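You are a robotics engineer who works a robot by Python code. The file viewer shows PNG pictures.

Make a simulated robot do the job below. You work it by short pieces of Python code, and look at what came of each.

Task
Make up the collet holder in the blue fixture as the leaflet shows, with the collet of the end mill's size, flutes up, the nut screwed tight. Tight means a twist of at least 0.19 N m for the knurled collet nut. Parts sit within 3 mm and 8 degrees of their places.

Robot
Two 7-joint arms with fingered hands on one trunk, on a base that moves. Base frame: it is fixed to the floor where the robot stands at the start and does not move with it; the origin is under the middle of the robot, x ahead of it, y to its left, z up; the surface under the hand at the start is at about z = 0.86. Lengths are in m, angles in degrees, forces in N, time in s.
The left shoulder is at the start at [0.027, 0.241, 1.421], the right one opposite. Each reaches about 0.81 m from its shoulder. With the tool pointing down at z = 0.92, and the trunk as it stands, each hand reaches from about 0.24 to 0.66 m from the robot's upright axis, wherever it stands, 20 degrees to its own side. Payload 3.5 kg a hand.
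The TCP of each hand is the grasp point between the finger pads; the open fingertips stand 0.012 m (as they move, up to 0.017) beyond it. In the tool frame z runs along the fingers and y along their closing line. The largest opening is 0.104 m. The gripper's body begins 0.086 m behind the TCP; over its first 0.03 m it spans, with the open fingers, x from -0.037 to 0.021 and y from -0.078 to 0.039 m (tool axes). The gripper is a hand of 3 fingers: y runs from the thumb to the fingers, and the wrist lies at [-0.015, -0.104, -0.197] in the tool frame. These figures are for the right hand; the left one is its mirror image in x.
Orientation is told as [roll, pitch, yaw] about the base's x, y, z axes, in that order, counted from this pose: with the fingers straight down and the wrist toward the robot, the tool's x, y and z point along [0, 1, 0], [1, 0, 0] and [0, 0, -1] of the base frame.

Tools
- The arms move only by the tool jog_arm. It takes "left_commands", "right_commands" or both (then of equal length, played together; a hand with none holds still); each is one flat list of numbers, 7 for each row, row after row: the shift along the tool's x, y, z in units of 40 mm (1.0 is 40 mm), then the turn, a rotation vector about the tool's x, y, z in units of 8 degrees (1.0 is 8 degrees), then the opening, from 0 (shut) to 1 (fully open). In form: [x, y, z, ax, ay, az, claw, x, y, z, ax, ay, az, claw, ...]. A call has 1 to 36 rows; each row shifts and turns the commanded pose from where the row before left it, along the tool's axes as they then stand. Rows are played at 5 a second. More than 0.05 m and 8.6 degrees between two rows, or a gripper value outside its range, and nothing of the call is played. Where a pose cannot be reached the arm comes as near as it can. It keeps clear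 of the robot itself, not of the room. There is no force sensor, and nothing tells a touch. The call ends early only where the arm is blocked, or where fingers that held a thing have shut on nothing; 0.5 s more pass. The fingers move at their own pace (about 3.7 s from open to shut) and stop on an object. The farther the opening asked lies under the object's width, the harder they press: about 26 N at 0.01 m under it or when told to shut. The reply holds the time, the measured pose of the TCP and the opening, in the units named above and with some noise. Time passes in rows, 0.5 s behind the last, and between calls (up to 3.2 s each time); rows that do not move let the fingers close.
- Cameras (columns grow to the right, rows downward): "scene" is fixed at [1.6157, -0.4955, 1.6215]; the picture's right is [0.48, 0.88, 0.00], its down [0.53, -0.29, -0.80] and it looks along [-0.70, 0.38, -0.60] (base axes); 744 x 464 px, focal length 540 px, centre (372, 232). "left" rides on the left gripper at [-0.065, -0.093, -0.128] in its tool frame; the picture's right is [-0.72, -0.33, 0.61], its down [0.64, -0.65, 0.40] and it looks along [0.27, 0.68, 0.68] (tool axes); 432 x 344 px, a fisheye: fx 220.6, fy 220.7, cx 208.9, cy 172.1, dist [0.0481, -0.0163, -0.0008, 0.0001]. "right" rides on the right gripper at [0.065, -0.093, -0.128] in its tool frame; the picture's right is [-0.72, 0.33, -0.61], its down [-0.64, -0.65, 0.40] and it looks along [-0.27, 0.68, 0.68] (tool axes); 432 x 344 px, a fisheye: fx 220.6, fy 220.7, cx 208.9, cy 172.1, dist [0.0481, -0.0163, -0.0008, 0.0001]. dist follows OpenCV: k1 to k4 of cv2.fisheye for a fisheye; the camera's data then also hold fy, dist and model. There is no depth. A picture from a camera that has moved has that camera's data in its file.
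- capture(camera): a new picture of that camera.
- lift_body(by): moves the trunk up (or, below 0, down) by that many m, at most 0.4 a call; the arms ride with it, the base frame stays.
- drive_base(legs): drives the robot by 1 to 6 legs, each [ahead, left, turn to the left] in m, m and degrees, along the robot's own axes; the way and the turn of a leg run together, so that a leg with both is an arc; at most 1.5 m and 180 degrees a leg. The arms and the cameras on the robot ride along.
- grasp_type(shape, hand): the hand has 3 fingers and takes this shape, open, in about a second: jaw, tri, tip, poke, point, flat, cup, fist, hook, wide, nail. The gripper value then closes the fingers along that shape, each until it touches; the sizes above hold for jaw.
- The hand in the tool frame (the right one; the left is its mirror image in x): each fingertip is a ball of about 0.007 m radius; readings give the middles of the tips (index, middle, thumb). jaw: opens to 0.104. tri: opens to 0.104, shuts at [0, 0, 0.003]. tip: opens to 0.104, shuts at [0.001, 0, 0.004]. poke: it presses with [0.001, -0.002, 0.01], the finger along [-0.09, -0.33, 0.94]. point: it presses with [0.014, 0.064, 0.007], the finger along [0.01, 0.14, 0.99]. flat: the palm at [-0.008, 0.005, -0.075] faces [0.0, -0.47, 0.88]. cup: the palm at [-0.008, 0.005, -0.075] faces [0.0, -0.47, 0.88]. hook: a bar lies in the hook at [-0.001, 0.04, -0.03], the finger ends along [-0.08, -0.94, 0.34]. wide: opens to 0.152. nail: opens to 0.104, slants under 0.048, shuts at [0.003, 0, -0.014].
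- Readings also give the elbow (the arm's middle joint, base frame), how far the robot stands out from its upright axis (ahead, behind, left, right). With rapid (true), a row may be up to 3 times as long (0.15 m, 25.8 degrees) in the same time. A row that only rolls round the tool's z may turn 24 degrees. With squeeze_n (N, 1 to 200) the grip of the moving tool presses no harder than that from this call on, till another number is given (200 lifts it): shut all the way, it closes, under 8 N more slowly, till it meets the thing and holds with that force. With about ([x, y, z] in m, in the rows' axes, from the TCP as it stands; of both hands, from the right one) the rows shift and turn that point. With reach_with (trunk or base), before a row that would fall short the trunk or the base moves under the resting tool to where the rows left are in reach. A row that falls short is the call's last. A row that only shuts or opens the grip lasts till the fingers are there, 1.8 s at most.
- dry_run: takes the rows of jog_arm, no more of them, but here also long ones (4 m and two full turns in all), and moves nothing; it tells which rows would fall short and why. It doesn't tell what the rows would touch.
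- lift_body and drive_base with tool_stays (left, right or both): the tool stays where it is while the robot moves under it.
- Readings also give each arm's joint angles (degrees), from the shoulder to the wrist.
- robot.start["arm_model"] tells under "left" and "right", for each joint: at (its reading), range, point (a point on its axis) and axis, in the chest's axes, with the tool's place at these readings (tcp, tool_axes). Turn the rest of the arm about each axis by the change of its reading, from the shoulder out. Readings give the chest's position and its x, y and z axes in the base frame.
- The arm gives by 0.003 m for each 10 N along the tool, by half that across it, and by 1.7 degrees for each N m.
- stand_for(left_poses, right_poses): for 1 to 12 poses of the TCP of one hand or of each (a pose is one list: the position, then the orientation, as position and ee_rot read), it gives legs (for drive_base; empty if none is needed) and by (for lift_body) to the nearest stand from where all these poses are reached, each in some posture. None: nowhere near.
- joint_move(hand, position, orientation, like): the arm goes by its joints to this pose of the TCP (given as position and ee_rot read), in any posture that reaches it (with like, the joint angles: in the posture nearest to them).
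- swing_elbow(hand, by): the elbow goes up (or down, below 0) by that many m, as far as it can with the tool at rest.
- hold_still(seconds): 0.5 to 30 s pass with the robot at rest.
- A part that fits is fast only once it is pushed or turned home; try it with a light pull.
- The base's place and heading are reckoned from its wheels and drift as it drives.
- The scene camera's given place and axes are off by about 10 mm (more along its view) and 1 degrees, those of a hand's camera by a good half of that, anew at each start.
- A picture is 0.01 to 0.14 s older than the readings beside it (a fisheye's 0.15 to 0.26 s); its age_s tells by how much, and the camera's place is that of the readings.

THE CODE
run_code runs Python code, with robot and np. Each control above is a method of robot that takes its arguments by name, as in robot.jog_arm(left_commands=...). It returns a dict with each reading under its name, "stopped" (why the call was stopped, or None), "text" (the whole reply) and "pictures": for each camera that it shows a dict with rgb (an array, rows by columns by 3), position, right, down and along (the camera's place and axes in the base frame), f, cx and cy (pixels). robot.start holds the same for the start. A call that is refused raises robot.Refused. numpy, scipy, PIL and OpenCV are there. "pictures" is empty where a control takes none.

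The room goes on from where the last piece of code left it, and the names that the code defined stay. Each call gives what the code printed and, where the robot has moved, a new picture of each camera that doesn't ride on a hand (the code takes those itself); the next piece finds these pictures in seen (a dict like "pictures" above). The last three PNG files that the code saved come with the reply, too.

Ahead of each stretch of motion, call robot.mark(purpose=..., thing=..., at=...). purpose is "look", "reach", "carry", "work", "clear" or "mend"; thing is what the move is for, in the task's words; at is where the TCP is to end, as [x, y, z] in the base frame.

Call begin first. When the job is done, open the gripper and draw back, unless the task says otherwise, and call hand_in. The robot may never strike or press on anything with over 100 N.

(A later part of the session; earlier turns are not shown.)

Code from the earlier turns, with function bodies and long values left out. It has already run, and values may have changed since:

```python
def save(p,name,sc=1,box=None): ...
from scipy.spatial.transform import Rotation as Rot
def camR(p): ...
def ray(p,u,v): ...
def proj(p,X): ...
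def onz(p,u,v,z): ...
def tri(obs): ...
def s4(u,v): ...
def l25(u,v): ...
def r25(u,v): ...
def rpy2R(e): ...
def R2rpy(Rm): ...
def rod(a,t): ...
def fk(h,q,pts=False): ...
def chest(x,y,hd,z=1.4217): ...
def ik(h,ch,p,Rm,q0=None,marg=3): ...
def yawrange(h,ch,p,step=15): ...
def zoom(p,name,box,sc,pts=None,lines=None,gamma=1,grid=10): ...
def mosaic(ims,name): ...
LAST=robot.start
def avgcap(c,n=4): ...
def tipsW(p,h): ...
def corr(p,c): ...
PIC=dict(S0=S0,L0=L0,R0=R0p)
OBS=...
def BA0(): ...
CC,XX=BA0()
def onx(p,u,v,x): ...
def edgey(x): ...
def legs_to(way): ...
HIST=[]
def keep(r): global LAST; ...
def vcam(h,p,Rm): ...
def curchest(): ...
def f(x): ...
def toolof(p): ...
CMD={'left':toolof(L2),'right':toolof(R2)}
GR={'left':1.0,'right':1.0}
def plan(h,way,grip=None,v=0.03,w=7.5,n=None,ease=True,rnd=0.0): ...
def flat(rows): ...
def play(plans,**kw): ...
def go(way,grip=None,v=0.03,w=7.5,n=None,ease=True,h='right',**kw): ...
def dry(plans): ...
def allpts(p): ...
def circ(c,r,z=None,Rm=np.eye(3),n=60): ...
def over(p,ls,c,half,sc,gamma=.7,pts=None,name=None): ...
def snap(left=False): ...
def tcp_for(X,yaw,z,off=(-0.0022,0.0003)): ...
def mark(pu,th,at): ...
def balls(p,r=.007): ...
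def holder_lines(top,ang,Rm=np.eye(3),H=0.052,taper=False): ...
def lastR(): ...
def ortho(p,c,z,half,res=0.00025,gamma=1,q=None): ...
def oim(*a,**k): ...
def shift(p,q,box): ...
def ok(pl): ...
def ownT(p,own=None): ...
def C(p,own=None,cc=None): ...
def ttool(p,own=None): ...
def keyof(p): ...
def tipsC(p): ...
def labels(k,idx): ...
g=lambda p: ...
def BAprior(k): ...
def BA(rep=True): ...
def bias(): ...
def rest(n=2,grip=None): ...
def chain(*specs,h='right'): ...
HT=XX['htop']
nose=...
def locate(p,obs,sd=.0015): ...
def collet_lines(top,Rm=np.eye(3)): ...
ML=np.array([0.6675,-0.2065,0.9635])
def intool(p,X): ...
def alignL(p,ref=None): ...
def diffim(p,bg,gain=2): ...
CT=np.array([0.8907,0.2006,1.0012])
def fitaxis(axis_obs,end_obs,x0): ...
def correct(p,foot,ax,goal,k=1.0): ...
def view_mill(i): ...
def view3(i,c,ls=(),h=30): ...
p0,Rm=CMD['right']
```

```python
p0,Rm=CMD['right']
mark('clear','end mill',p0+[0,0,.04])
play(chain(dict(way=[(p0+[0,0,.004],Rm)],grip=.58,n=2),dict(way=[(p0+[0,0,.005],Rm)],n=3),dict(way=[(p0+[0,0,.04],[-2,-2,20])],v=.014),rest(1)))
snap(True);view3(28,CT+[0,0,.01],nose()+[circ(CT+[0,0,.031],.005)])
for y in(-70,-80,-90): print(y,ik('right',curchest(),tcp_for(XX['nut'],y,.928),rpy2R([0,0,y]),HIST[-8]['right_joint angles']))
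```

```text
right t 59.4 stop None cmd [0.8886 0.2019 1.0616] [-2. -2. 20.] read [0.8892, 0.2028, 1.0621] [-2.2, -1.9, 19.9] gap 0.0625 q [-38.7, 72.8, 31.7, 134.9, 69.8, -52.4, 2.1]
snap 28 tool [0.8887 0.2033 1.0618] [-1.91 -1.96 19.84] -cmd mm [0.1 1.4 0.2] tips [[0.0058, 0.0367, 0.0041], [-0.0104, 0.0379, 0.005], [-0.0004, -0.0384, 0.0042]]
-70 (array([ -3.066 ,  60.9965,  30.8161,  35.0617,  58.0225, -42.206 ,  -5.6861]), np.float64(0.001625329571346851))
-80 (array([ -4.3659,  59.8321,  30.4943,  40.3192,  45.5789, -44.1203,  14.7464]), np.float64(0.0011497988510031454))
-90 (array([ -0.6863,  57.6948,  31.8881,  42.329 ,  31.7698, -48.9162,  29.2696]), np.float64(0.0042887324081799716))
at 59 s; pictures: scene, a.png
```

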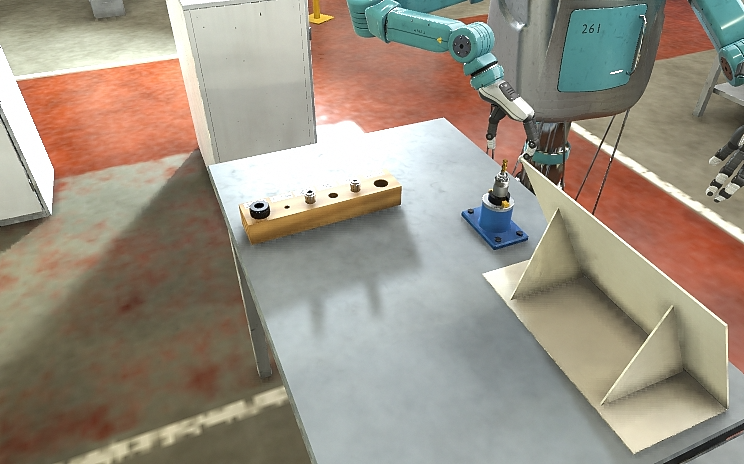

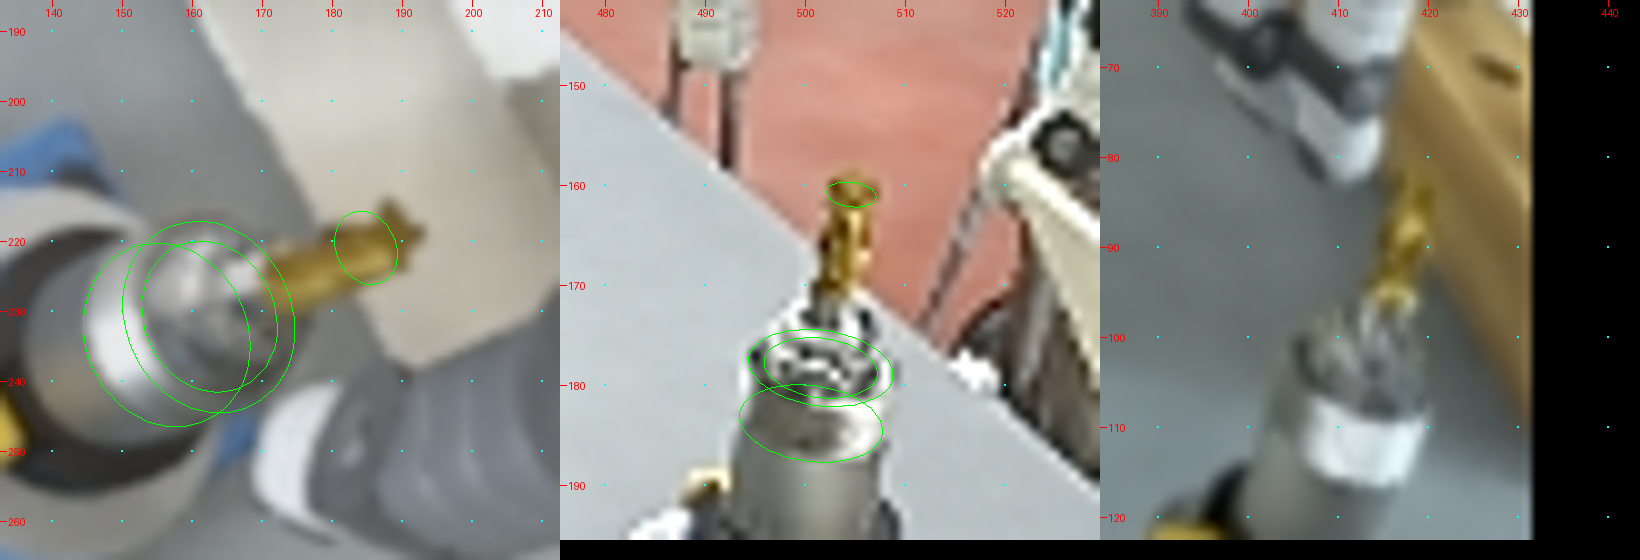

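```python
MT,e=tri([(C(R28),188.3,219.2),(C(S28),504.8,159.8)]);print(MT,e,(MT-CT)*1000)
NT=XX['nut'].copy()
tg=tcp_for(NT,-82,0.958,(-.002,.0005))
pl=chain(dict(way=[(tg+[.022,.045,.032],[0,0,-74]),(tg,[0,0,-82])],grip=.58,v=.042,w=8),rest(2))
def nut_lines(top,Rm=np.eye(3)): return [np.array(top)+circ([0,0,z],r)@Rm.T for z,r in[(0,.0095),(0,.019),(-.007,.021),(-.0225,.021)]]
if ok(pl):
    mark('reach','collet nut',tg-[0,0,.031]);play(pl);snap(True)
    ls=nut_lines(NT)
    mosaic([over(R29,ls+balls(R29),NT-[0,0,.01],55,8,.6,list(XX.values())),over(S29,ls+balls(S29),NT,32,11,.8)],'a.png')
    mosaic([over(S29,[],CT,32,11,.8),over(L29,[],CT,36,10,.8)],'b.png')
```

```text
[0.8919 0.2    1.0359] [array([-0. ,  0.5]), array([ 0.2, -0. ])] [ 1.2112 -0.6257 34.6663]
right t 63.0 stop None cmd [ 0.6653 -0.264   0.958 ] [  0.   0. -82.] read [0.664, -0.264, 0.96] [0.0, 0.1, -82.2] gap 0.0625 q [-15.1, 63.3, 32.2, 48.9, 48.0, -47.8, 25.1]
snap 29 tool [ 0.6668 -0.2646  0.9596] [  0.04   0.06 -82.18] -cmd mm [ 1.6 -0.6  1.6] tips [[0.0058, 0.0367, 0.0041], [-0.0104, 0.0379, 0.005], [-0.0004, -0.0384, 0.0042]]
at 63 s; pictures: scene, a.png, b.png
```

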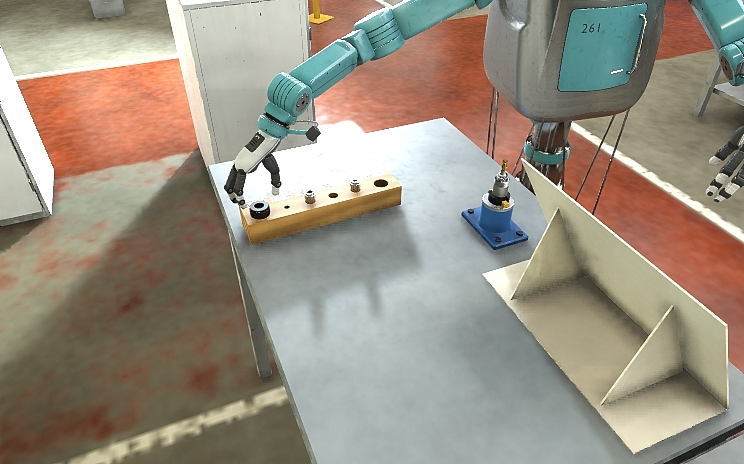

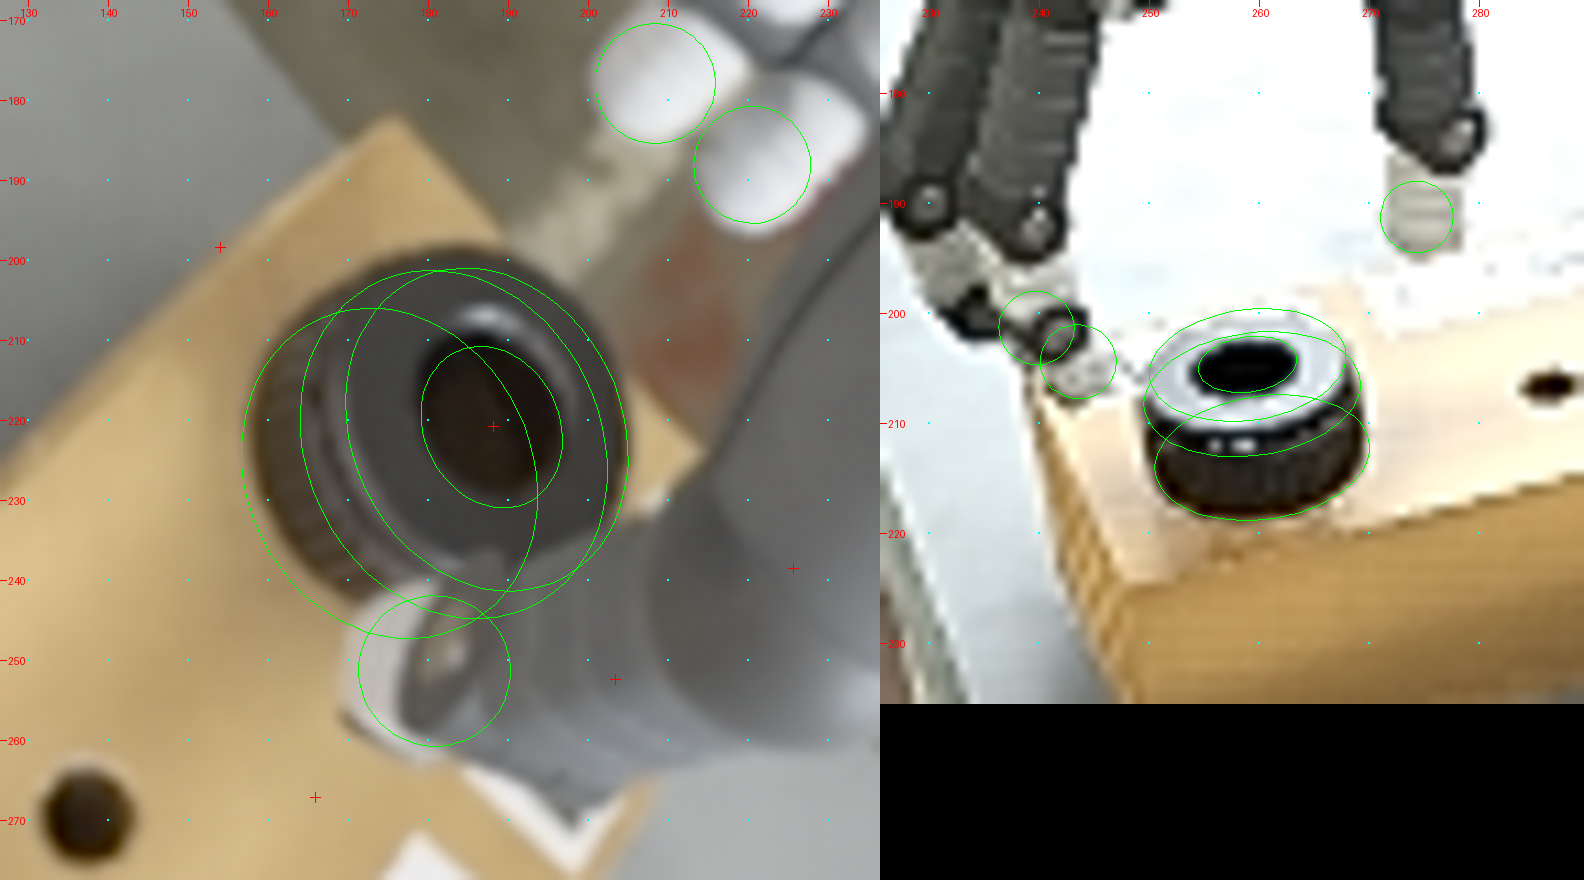

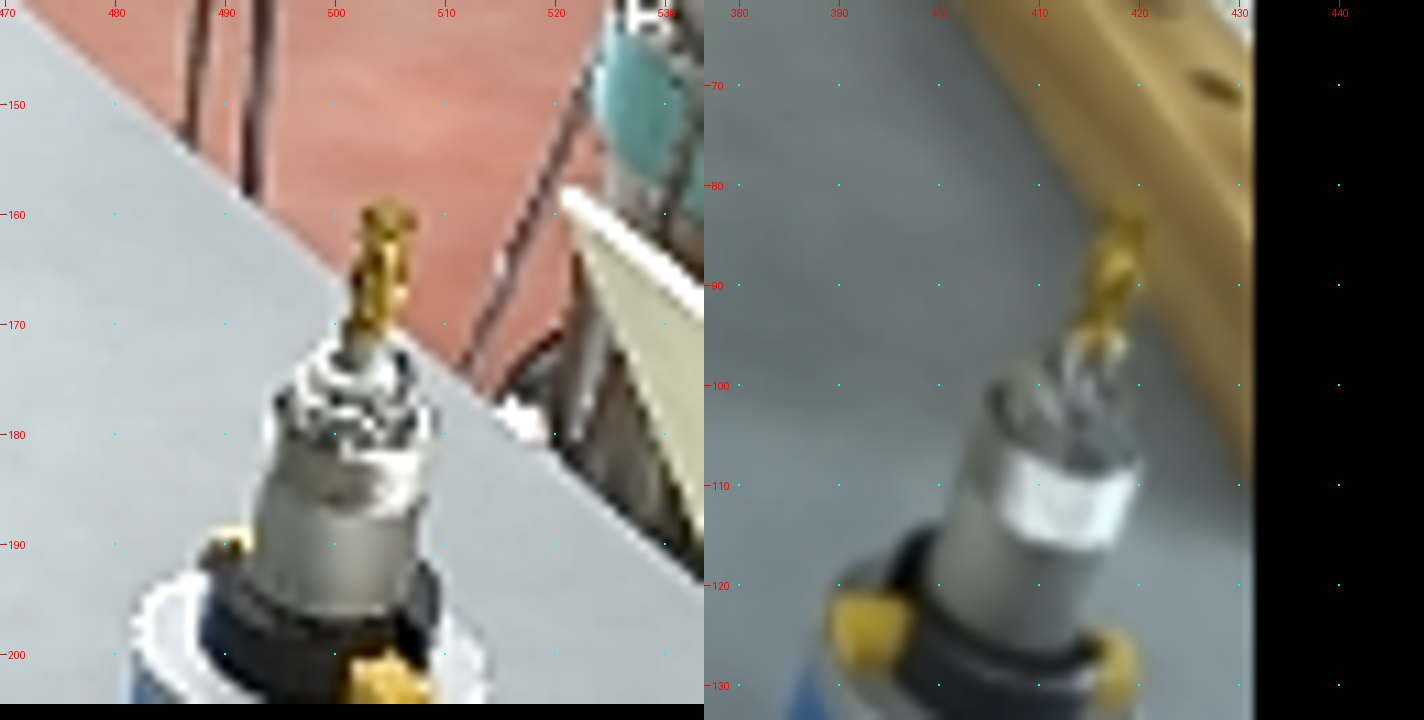

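```python
OBS['R29']={};labels('R29',[4]);o=OBS.pop('R29')
locate(R29,[(np.r_[ML[:2],.9116],(137.3,269.0)),(XX['lab4'],o['lab4'])])
N2,e=tri([(C(R29),188.6,217.8),(C(S29),258.7,204.7)]);print(N2,e,NT,onz(C(R29),188.6,217.8,NT[2]),bias())
N2=onz(C(R29),188.6,217.8,NT[2])
tg=tcp_for(N2,-82,0.9272,(-.0025,.0006))
play(chain(dict(way=[(tg-bias(),[0,0,-82])],grip=.52,v=.013),rest(1),rest(1,0.27)),squeeze_n=14)
snap()
ls=nut_lines(N2)
mosaic([over(R30,ls+balls(R30),NT-[0,0,.01],45,9,.6),over(S30,ls+balls(S30),NT,32,11,.8)],'a.png')
```

```text
R29 {'lab4': ([0.6268, -0.2045], 1021)}
own [-1.3  0.2 -1.7] [-0.01 -0.02 -0.03] [ 0.5  0.  -0.5  0. ]
[ 0.6641 -0.2656  0.9347] [array([-0.1,  0. ]), array([-0., -0.])] [ 0.6634 -0.2648  0.9341] [ 0.6639 -0.2662  0.9341] [ 0.0002 -0.0004 -0.0002]
right t 65.3 stop None cmd [ 0.666  -0.2648  0.9274] [  0.   0. -82.] read [0.6641, -0.2645, 0.9274] [-0.2, 0.0, -82.0] gap 0.0376 q [-7.2, 61.5, 25.9, 41.7, 47.4, -43.0, 21.8]
snap 30 tool [ 0.6662 -0.2654  0.927 ] [ -0.03  -0.03 -82.17] -cmd mm [ 0.2 -0.6 -0.4] tips [[0.0052, 0.0245, 0.0023], [-0.0107, 0.0261, 0.004], [0.0011, -0.025, 0.0023]]
at 65 s; pictures: scene, a.png
```

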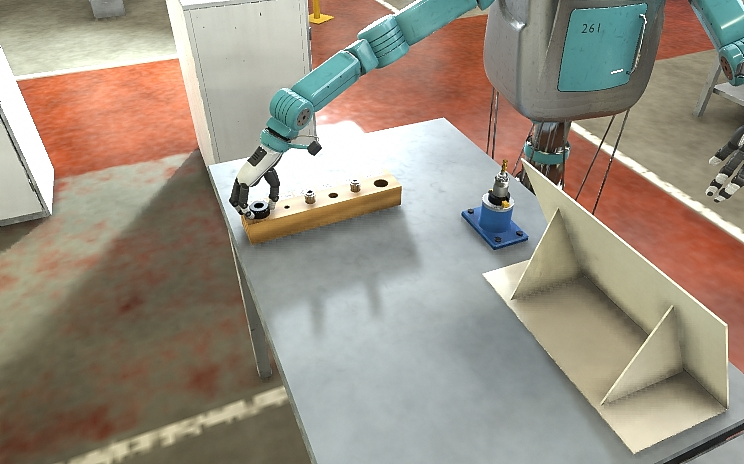

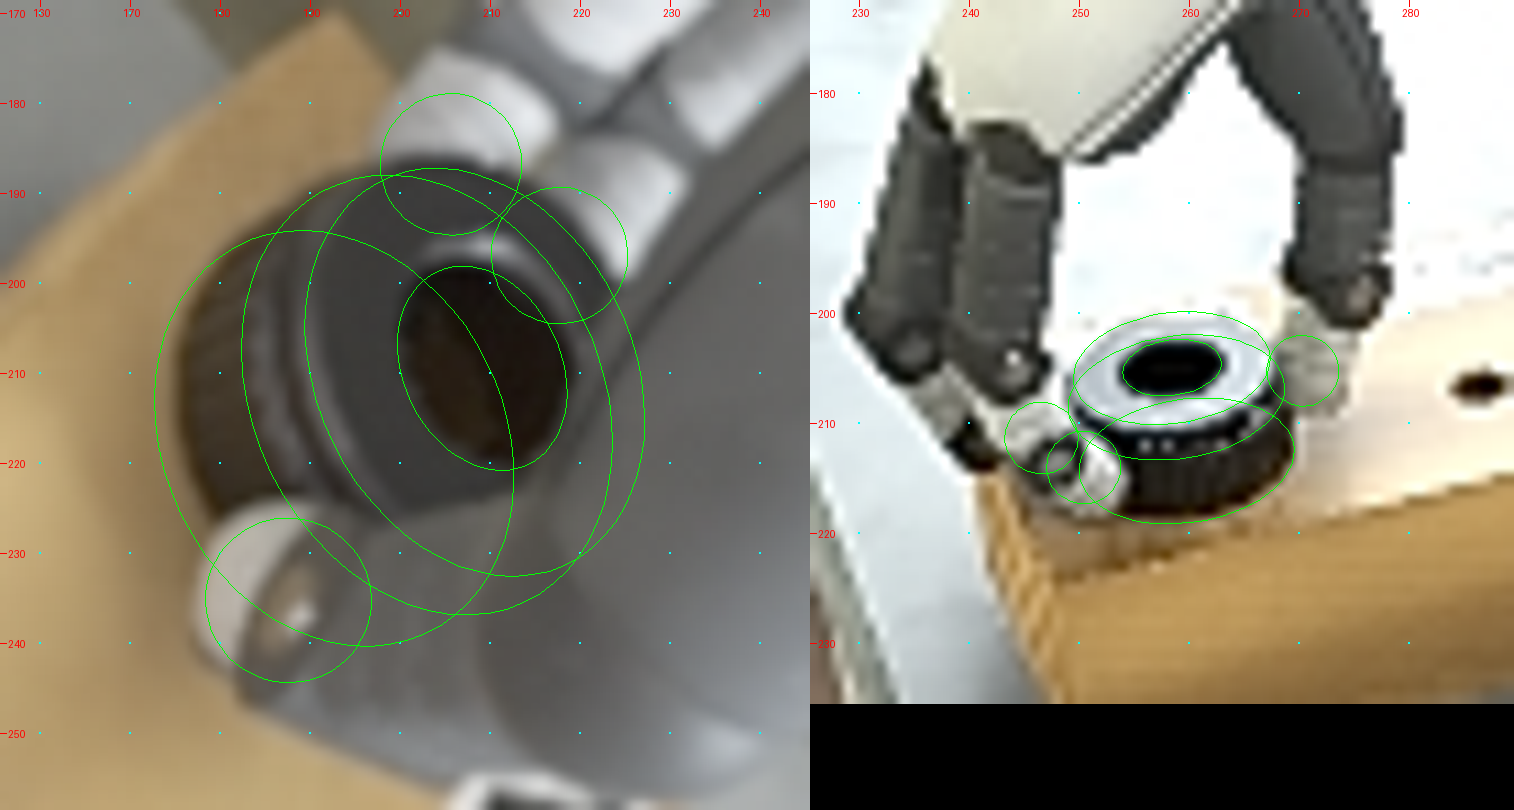

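```python
offN=np.array([-.0025,.001,0])
p0=CMD['right'][0]
def drylong(way):
    pp,Rp=CMD['right'];rows=[]
    for p,e in way:
        Rm=rpy2R(e);rows.append(list(Rp.T@(p-pp)/.04)+list(np.degrees(Rot.from_matrix(Rp.T@Rm).as_rotvec())/8)+[GR['right']]);pp,Rp=p,Rm
    print(robot.dry_run(right_commands=flat(rows))['text'])
base=[(p0+[0,0,.025],[0,0,-82]),(p0+[.02,.05,.06],[0,0,-72]),(np.array([.78,-.02,1.03]),[0,0,10]),(tcp_for(CT,100,1.064,offN),[0,0,100]),(tcp_for(CT,100,.995,offN),[0,0,100])]
drylong(base+[(tcp_for(CT,y,.995,offN),[0,0,y]) for y in range(80,-121,-20)])
```

```text
every row is in reach
right fingertips at the last pose, as now bent (base frame): [[0.885, 0.176, 0.992], [0.87, 0.184, 0.991], [0.905, 0.222, 0.993]]
at 65 s; pictures: scene
```

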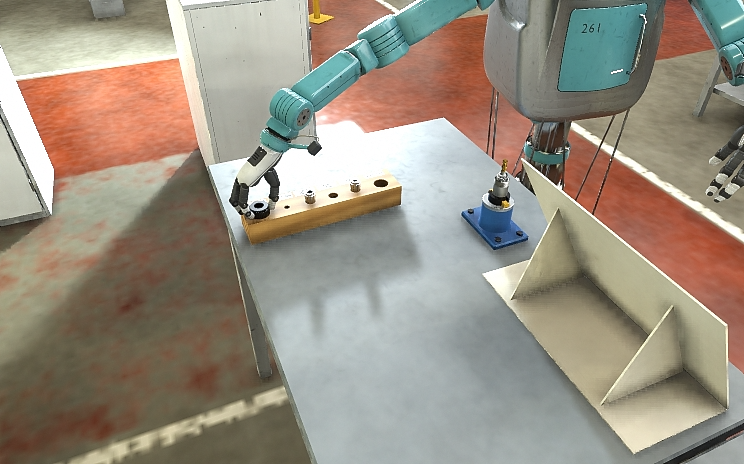

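```python
tg=tcp_for(CT,95,1.063,offN)
pl=chain(dict(way=[(p0+[0,0,.025],[0,0,-82])],v=.011),dict(way=[(p0+[.02,.045,.06],[0,0,-66]),(np.array([.77,-.03,1.035]),[0,0,12]),(tg+[-.025,-.045,.001],[0,0,80]),(tg,[0,0,95])],v=.03,w=8.2),rest(2))
print(len(pl['right'][0]))
def trackL(Lp):
    cc,d=shift(L23,Lp,(360,140,428,176));Xs=[CT,XX['b2'],XX['b3'],XX['b4']];locate(Lp,[(X,proj(C(L23),X)[0]+d) for X in Xs],.004)
def nut_lines(top,Rm=np.eye(3)): return [np.array(top)+circ([0,0,z],r)@Rm.T for z,r in[(0,.0105),(0,.019),(-.0215,.0198)]]
def view4(i,c,ls,h=30):
    Rp,Sp,Lp=[PIC[k+str(i)] for k in'RSL']
    mosaic([over(Rp,ls,c,h+22,7,.6),over(Rp,[],c,h+22,7,.6)],'b.png')
    a=[over(Sp,ls,c,h-3,14,.7),over(Lp,ls,c,h+1,12,.7)];mosaic(a,'a.png')
if ok(pl):
    mark('carry','collet nut',tcp_for(CT,95,.998,offN));play(pl);snap(True);trackL(L31)
    t=ttool(R31);top=t[0]+t[1]@[-.0025,.001,-.007];print((top-CT)*1000)
    view4(31,CT+[0,0,.03],nut_lines(top)+nose()+[circ(MT,.005)],36)
```

```text
29
right t 71.4 stop None cmd [0.8883 0.1994 1.063 ] [ 0.  0. 95.] read [0.8858, 0.2011, 1.064] [0.0, 0.0, 94.8] gap 0.0356 q [-47.0, 113.5, 24.7, 104.3, 141.8, -61.5, -102.6]
snap 31 tool [0.8864 0.2023 1.0637] [ 0.05  0.09 94.78] -cmd mm [-1.9  2.9  0.7] tips [[0.007, 0.0236, 0.0046], [-0.0107, 0.0261, 0.004], [-0.0011, -0.0249, 0.003]]
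own [-0.9 -3.1 -0.8] [-0.01 -0.    0.01] [-0.   0.1  0.  -0.   0.  -0.  -0.  -0.1]
[-1.8473  2.9046 69.5027]
at 71 s; pictures: scene, b.png, a.png
```

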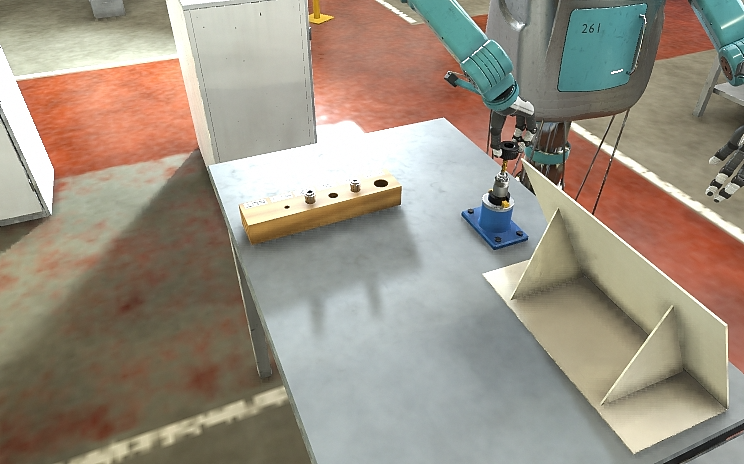

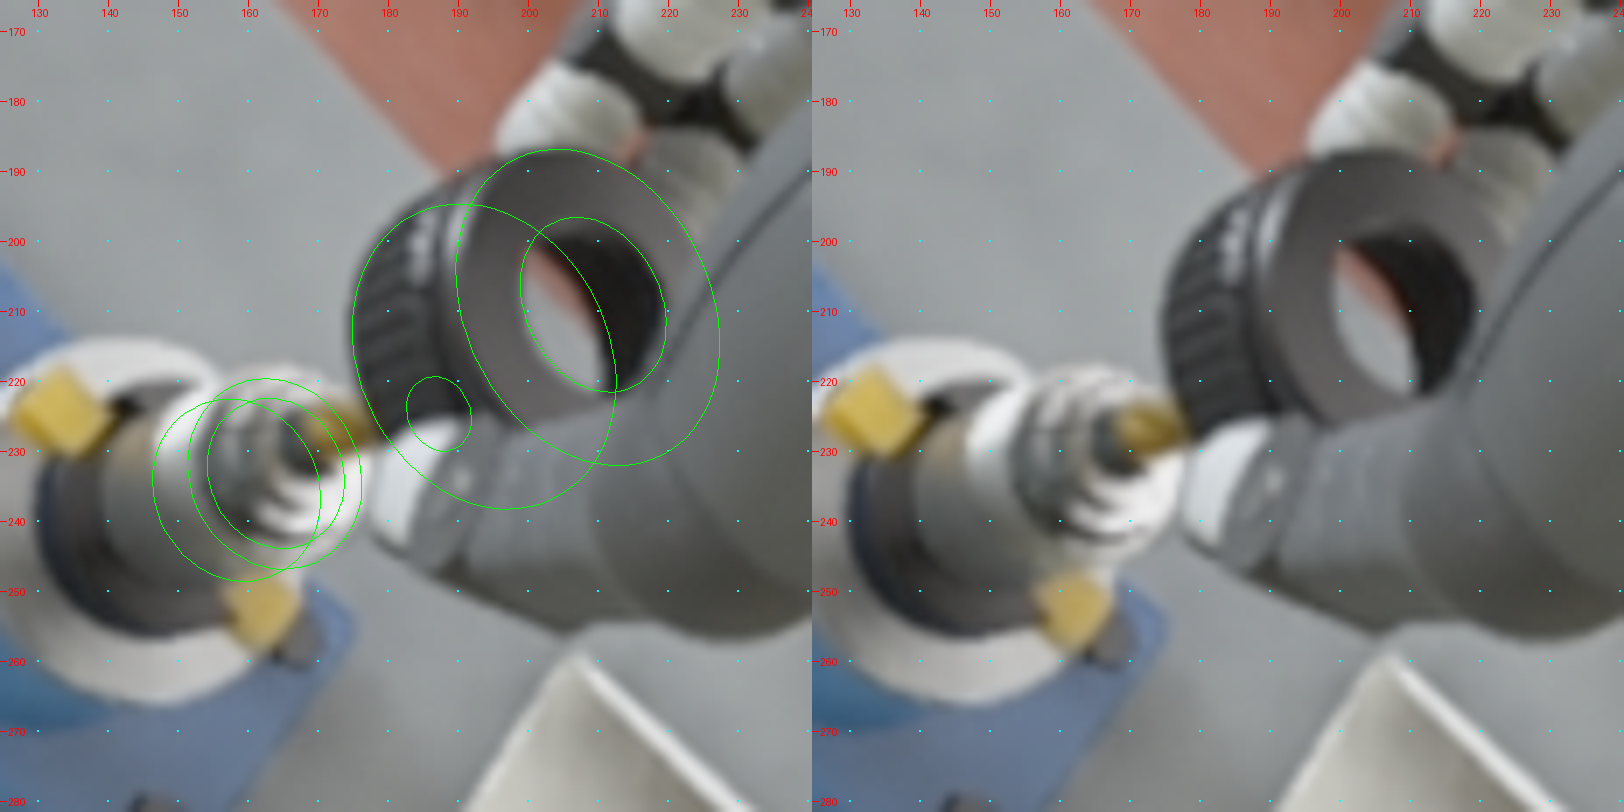

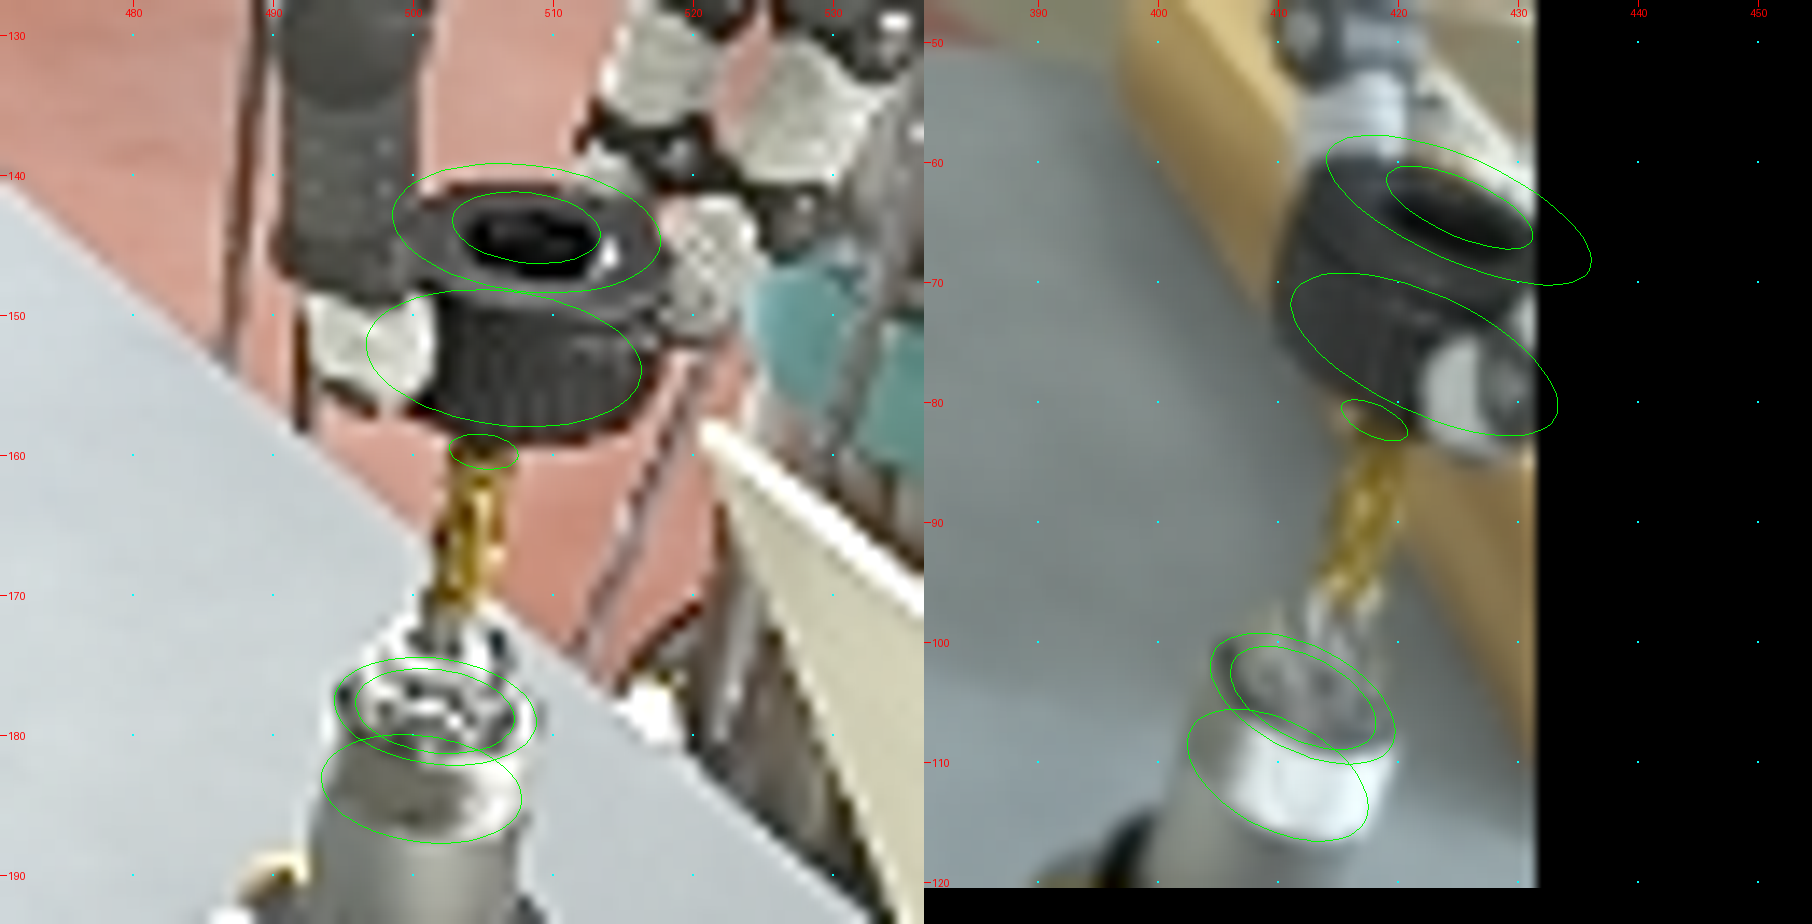

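```python
locate(R31,[(HT,proj(C(R31,np.zeros(6)),HT)[0]+[.4,-1.0])])
top,e=tri([(C(R31),209,209.6),(C(S31),508.6,145.1),(C(L31),423.9,64.5)]);print((top-CT)*1000,e,intool(R31,top))
d=np.r_[HT[:2],HT[2]+.0215+.004]-top
p0,Rm=CMD['right'];print(d)
if np.linalg.norm(d[:2])<.005:
    play(chain(dict(way=[(p0+[d[0],d[1],-.01],Rm),(p0+d,Rm)],v=.009),rest(1)));snap(True);trackL(L32)
    offN=intool(R31,top);t=ttool(R32);top=t[0]+t[1]@offN;print((top-HT)*1000)
    view4(32,HT+[0,0,.01],nut_lines(HT+[0,0,.0255])+nose()[1:],28)
```

```text
own [ 0.3 -1.  -0.4] [-0.01 -0.   -0.  ] [-0.  0.]
[-0.2354  2.6972 67.3357] [array([0.7, 0.2]), array([-0.3, -0. ]), array([0.1, 0.3])] [-0.0038  0.0017 -0.0052]
[ 0.0002 -0.0027 -0.0531]
right t 73.4 stop None cmd [0.8885 0.1967 1.0099] [ 0.  0. 95.] read [0.8863, 0.1984, 1.0102] [0.0, 0.0, 94.7] gap 0.0356 q [-59.0, 115.8, 27.3, 100.0, 143.4, -55.5, -109.2]
snap 32 tool [0.8879 0.1994 1.0099] [ 0.15  0.01 94.66] -cmd mm [-0.6  2.8  0.1] tips [[0.0059, 0.0245, 0.0042], [-0.0107, 0.0261, 0.004], [-0.0005, -0.0254, 0.0026]]
own [-0.8 -3.1 -0.8] [-0.01 -0.    0.01] [-0.   0.1  0.  -0.   0.  -0.  -0.  -0.1]
[ 0.9388  0.8209 25.2296]
at 73 s; pictures: scene, b.png, a.png
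```

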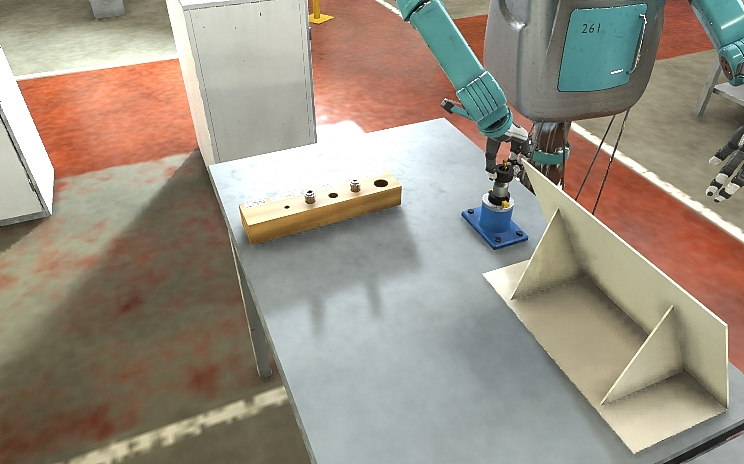

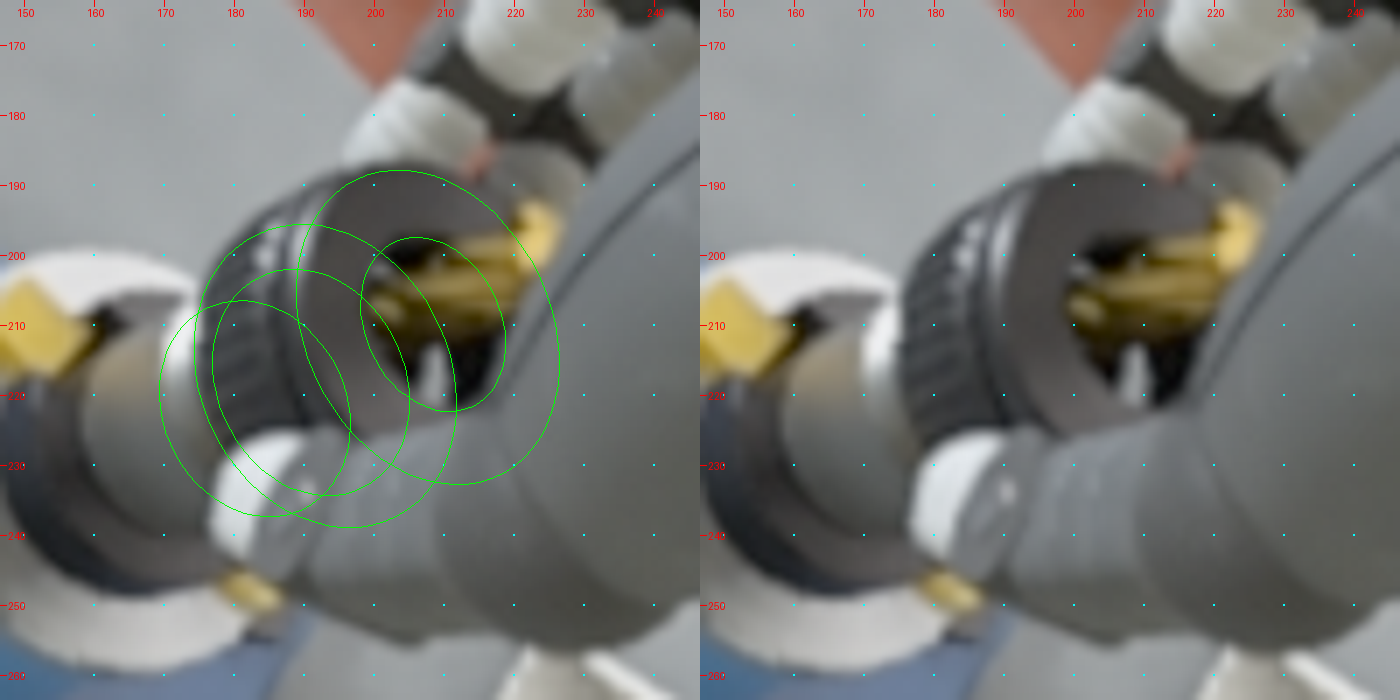

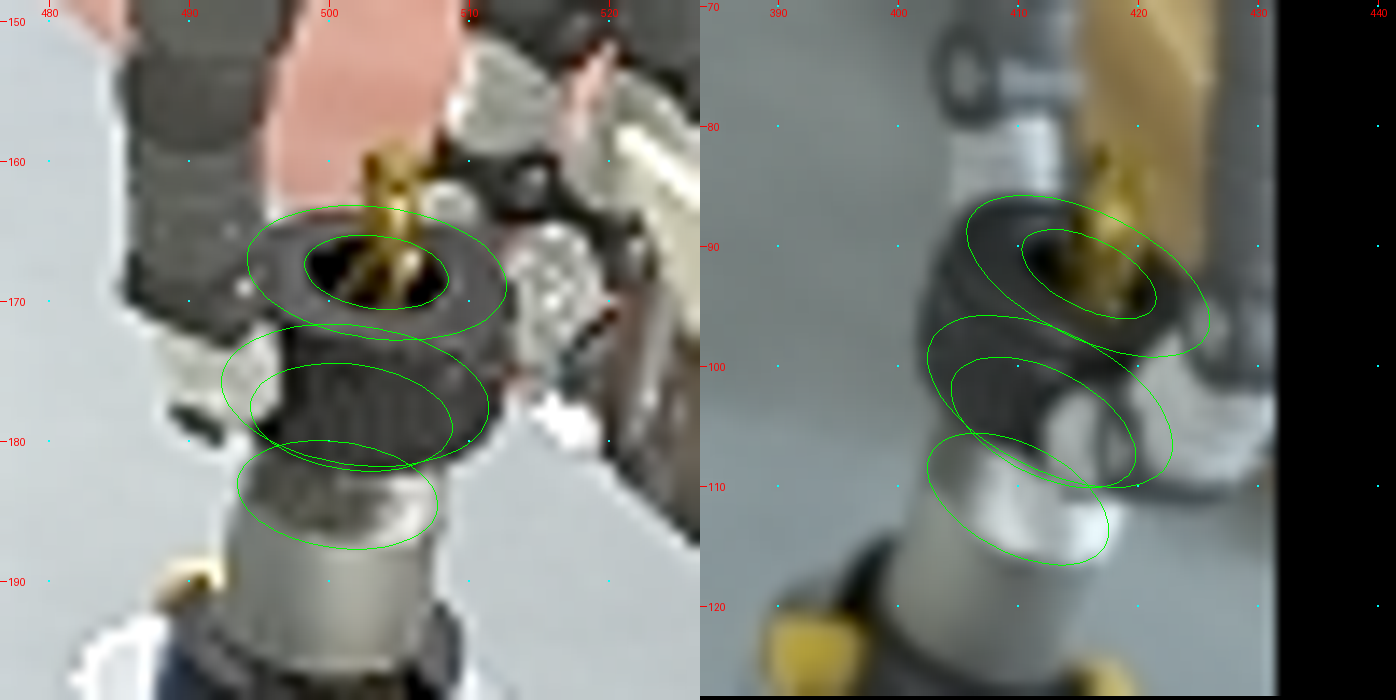

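```python
p0,Rm=CMD['right']
play(chain(dict(way=[(p0+[-.0008,-.0003,-.002],Rm),(p0+[-.0008,-.0003,-.0105],Rm)],v=.003)));snap(True);trackL(L33)
t=ttool(R33);top=t[0]+t[1]@offN;print((top-HT)*1000)
view4(33,HT+[0,0,.01],nut_lines(np.r_[HT[:2],top[2]])+nose()[2:],28)
```

```text
right t 74.6 stop None cmd [0.8877 0.1964 0.9994] [ 0.  0. 95.] read [0.8874, 0.1981, 0.9991] [0.0, -0.1, 94.8] gap 0.0362 q [-61.4, 116.3, 28.0, 99.2, 143.9, -54.5, -110.5]
snap 33 tool [0.8871 0.1993 1.0009] [ 0.02 -0.09 94.78] -cmd mm [-0.5  2.9  1.6] tips [[0.0059, 0.0245, 0.0042], [-0.0107, 0.0261, 0.004], [0.0017, -0.0241, 0.0029]]
own [-0.6 -3.2 -1.2] [-0.01  0.    0.01] [-0.   0.1  0.  -0.   0.  -0.  -0.  -0.1]
[ 0.1701  0.6949 16.2497]
at 75 s; pictures: scene, b.png, a.png
```

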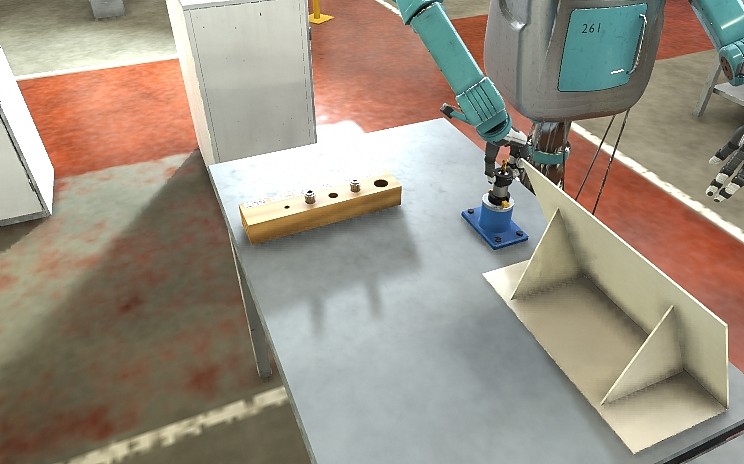

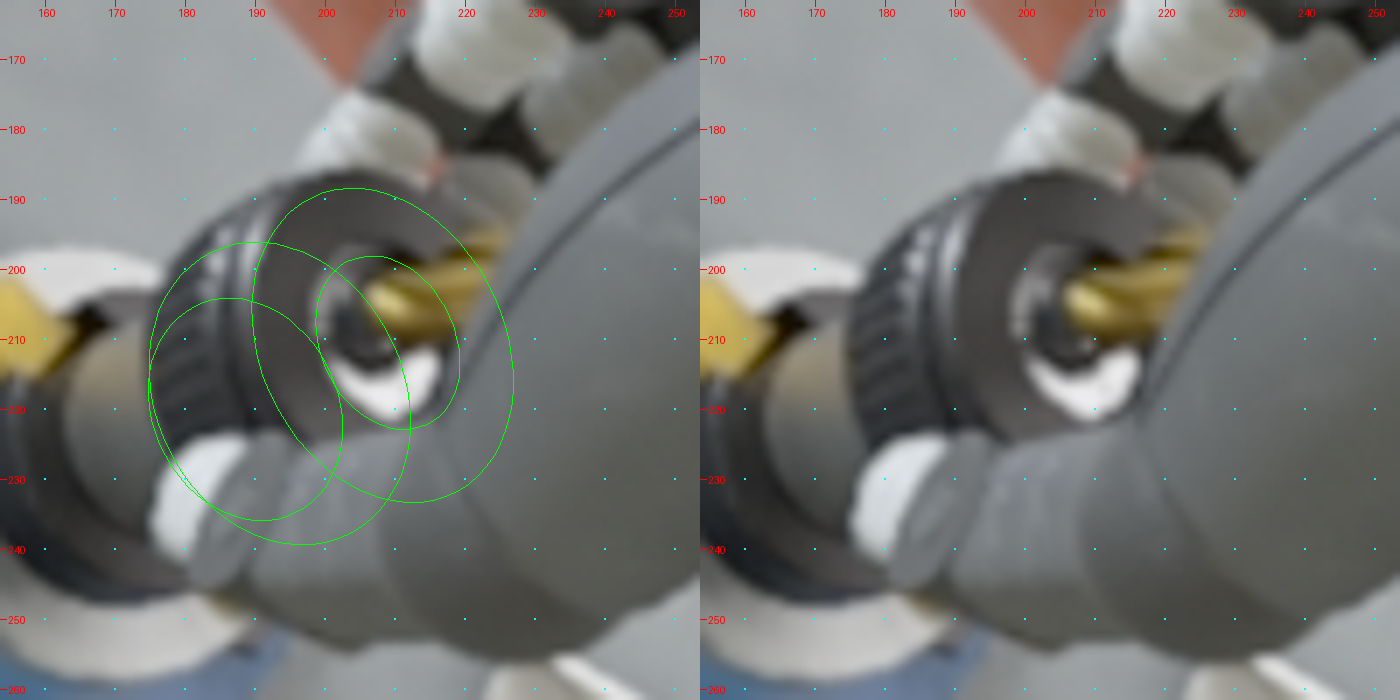

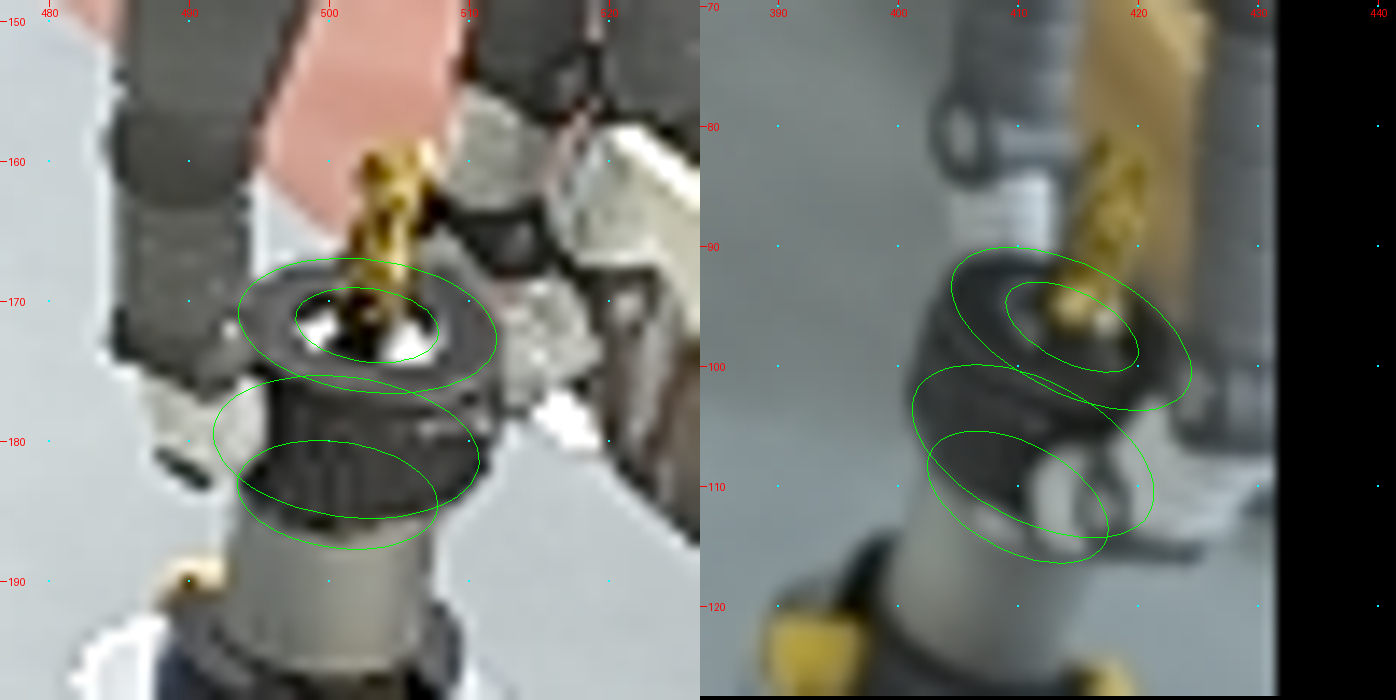

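```python
def fkpose(r):
    ch=np.array(r['chest position']),Rot.from_matrix(np.array(r['chest axes']).T).as_matrix();p,Rm=fk('right',r['right_joint angles']);return ch[0]+ch[1]@p,ch[1]@Rm
def give():
    r=LAST;f=fkpose(r);t=toolof(lastR());c=CMD['right']
    ang=lambda Rm:np.degrees(Rot.from_matrix(Rm@c[1].T).as_rotvec()).round(2)
    print('give fk',((f[0]-c[0])*1000).round(1),ang(f[1]),'cam',((t[0]-c[0])*1000).round(1),ang(t[1]),'read',((r['right_position']-c[0])*1000).round(1),ang(rpy2R(r['right_ee_rot'])))
give()
p0,Rm=CMD['right']
mark('work','collet nut',p0+[0,0,-.003])
play(chain(dict(way=[(p0+[0,0,-.003],Rm)],n=2)));snap(True);trackL(L34);give()
t=ttool(R34);top=t[0]+t[1]@offN;print((top-HT)*1000, shift(S33,S34,(483,150,495,175)))
view4(34,HT+[0,0,.01],nut_lines(np.r_[HT[:2],top[2]])+nose()[2:],28)
```

```text
give fk [-0.8  2.5  2. ] [ 0.08 -0.02 -0.24] cam [-0.5  2.9  1.6] [ 0.09  0.03 -0.22] read [-0.3  1.7 -0.3] [ 0.1   0.01 -0.2 ]
right t 75.2 stop None cmd [0.8877 0.1964 0.9964] [ 0.  0. 95.] read [0.8873, 0.198, 0.9986] [0.0, -0.1, 94.8] gap 0.0363 q [-61.6, 116.4, 28.1, 99.0, 144.0, -54.5, -110.7]
snap 34 tool [0.8866 0.1991 0.9992] [ 0.17 -0.04 94.8 ] -cmd mm [-1.1  2.7  2.8] tips [[0.0059, 0.0245, 0.0042], [-0.0107, 0.0261, 0.004], [0.0017, -0.0241, 0.0029]]
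own [-0.6 -3.1 -1.1] [-0.01  0.    0.01] [-0.1  0.1  0.  -0.   0.  -0.  -0.  -0.1]
give fk [-0.4  2.   4.6] [ 0.07 -0.08 -0.2 ] cam [-1.1  2.7  2.8] [ 0.03  0.17 -0.2 ] read [-0.4  1.6  2.2] [ 0.1   0.01 -0.2 ]
[-0.3612  0.478  14.4911] (0.98, array([-0.0224,  0.2341]))
at 75 s; pictures: scene, b.png, a.png
```

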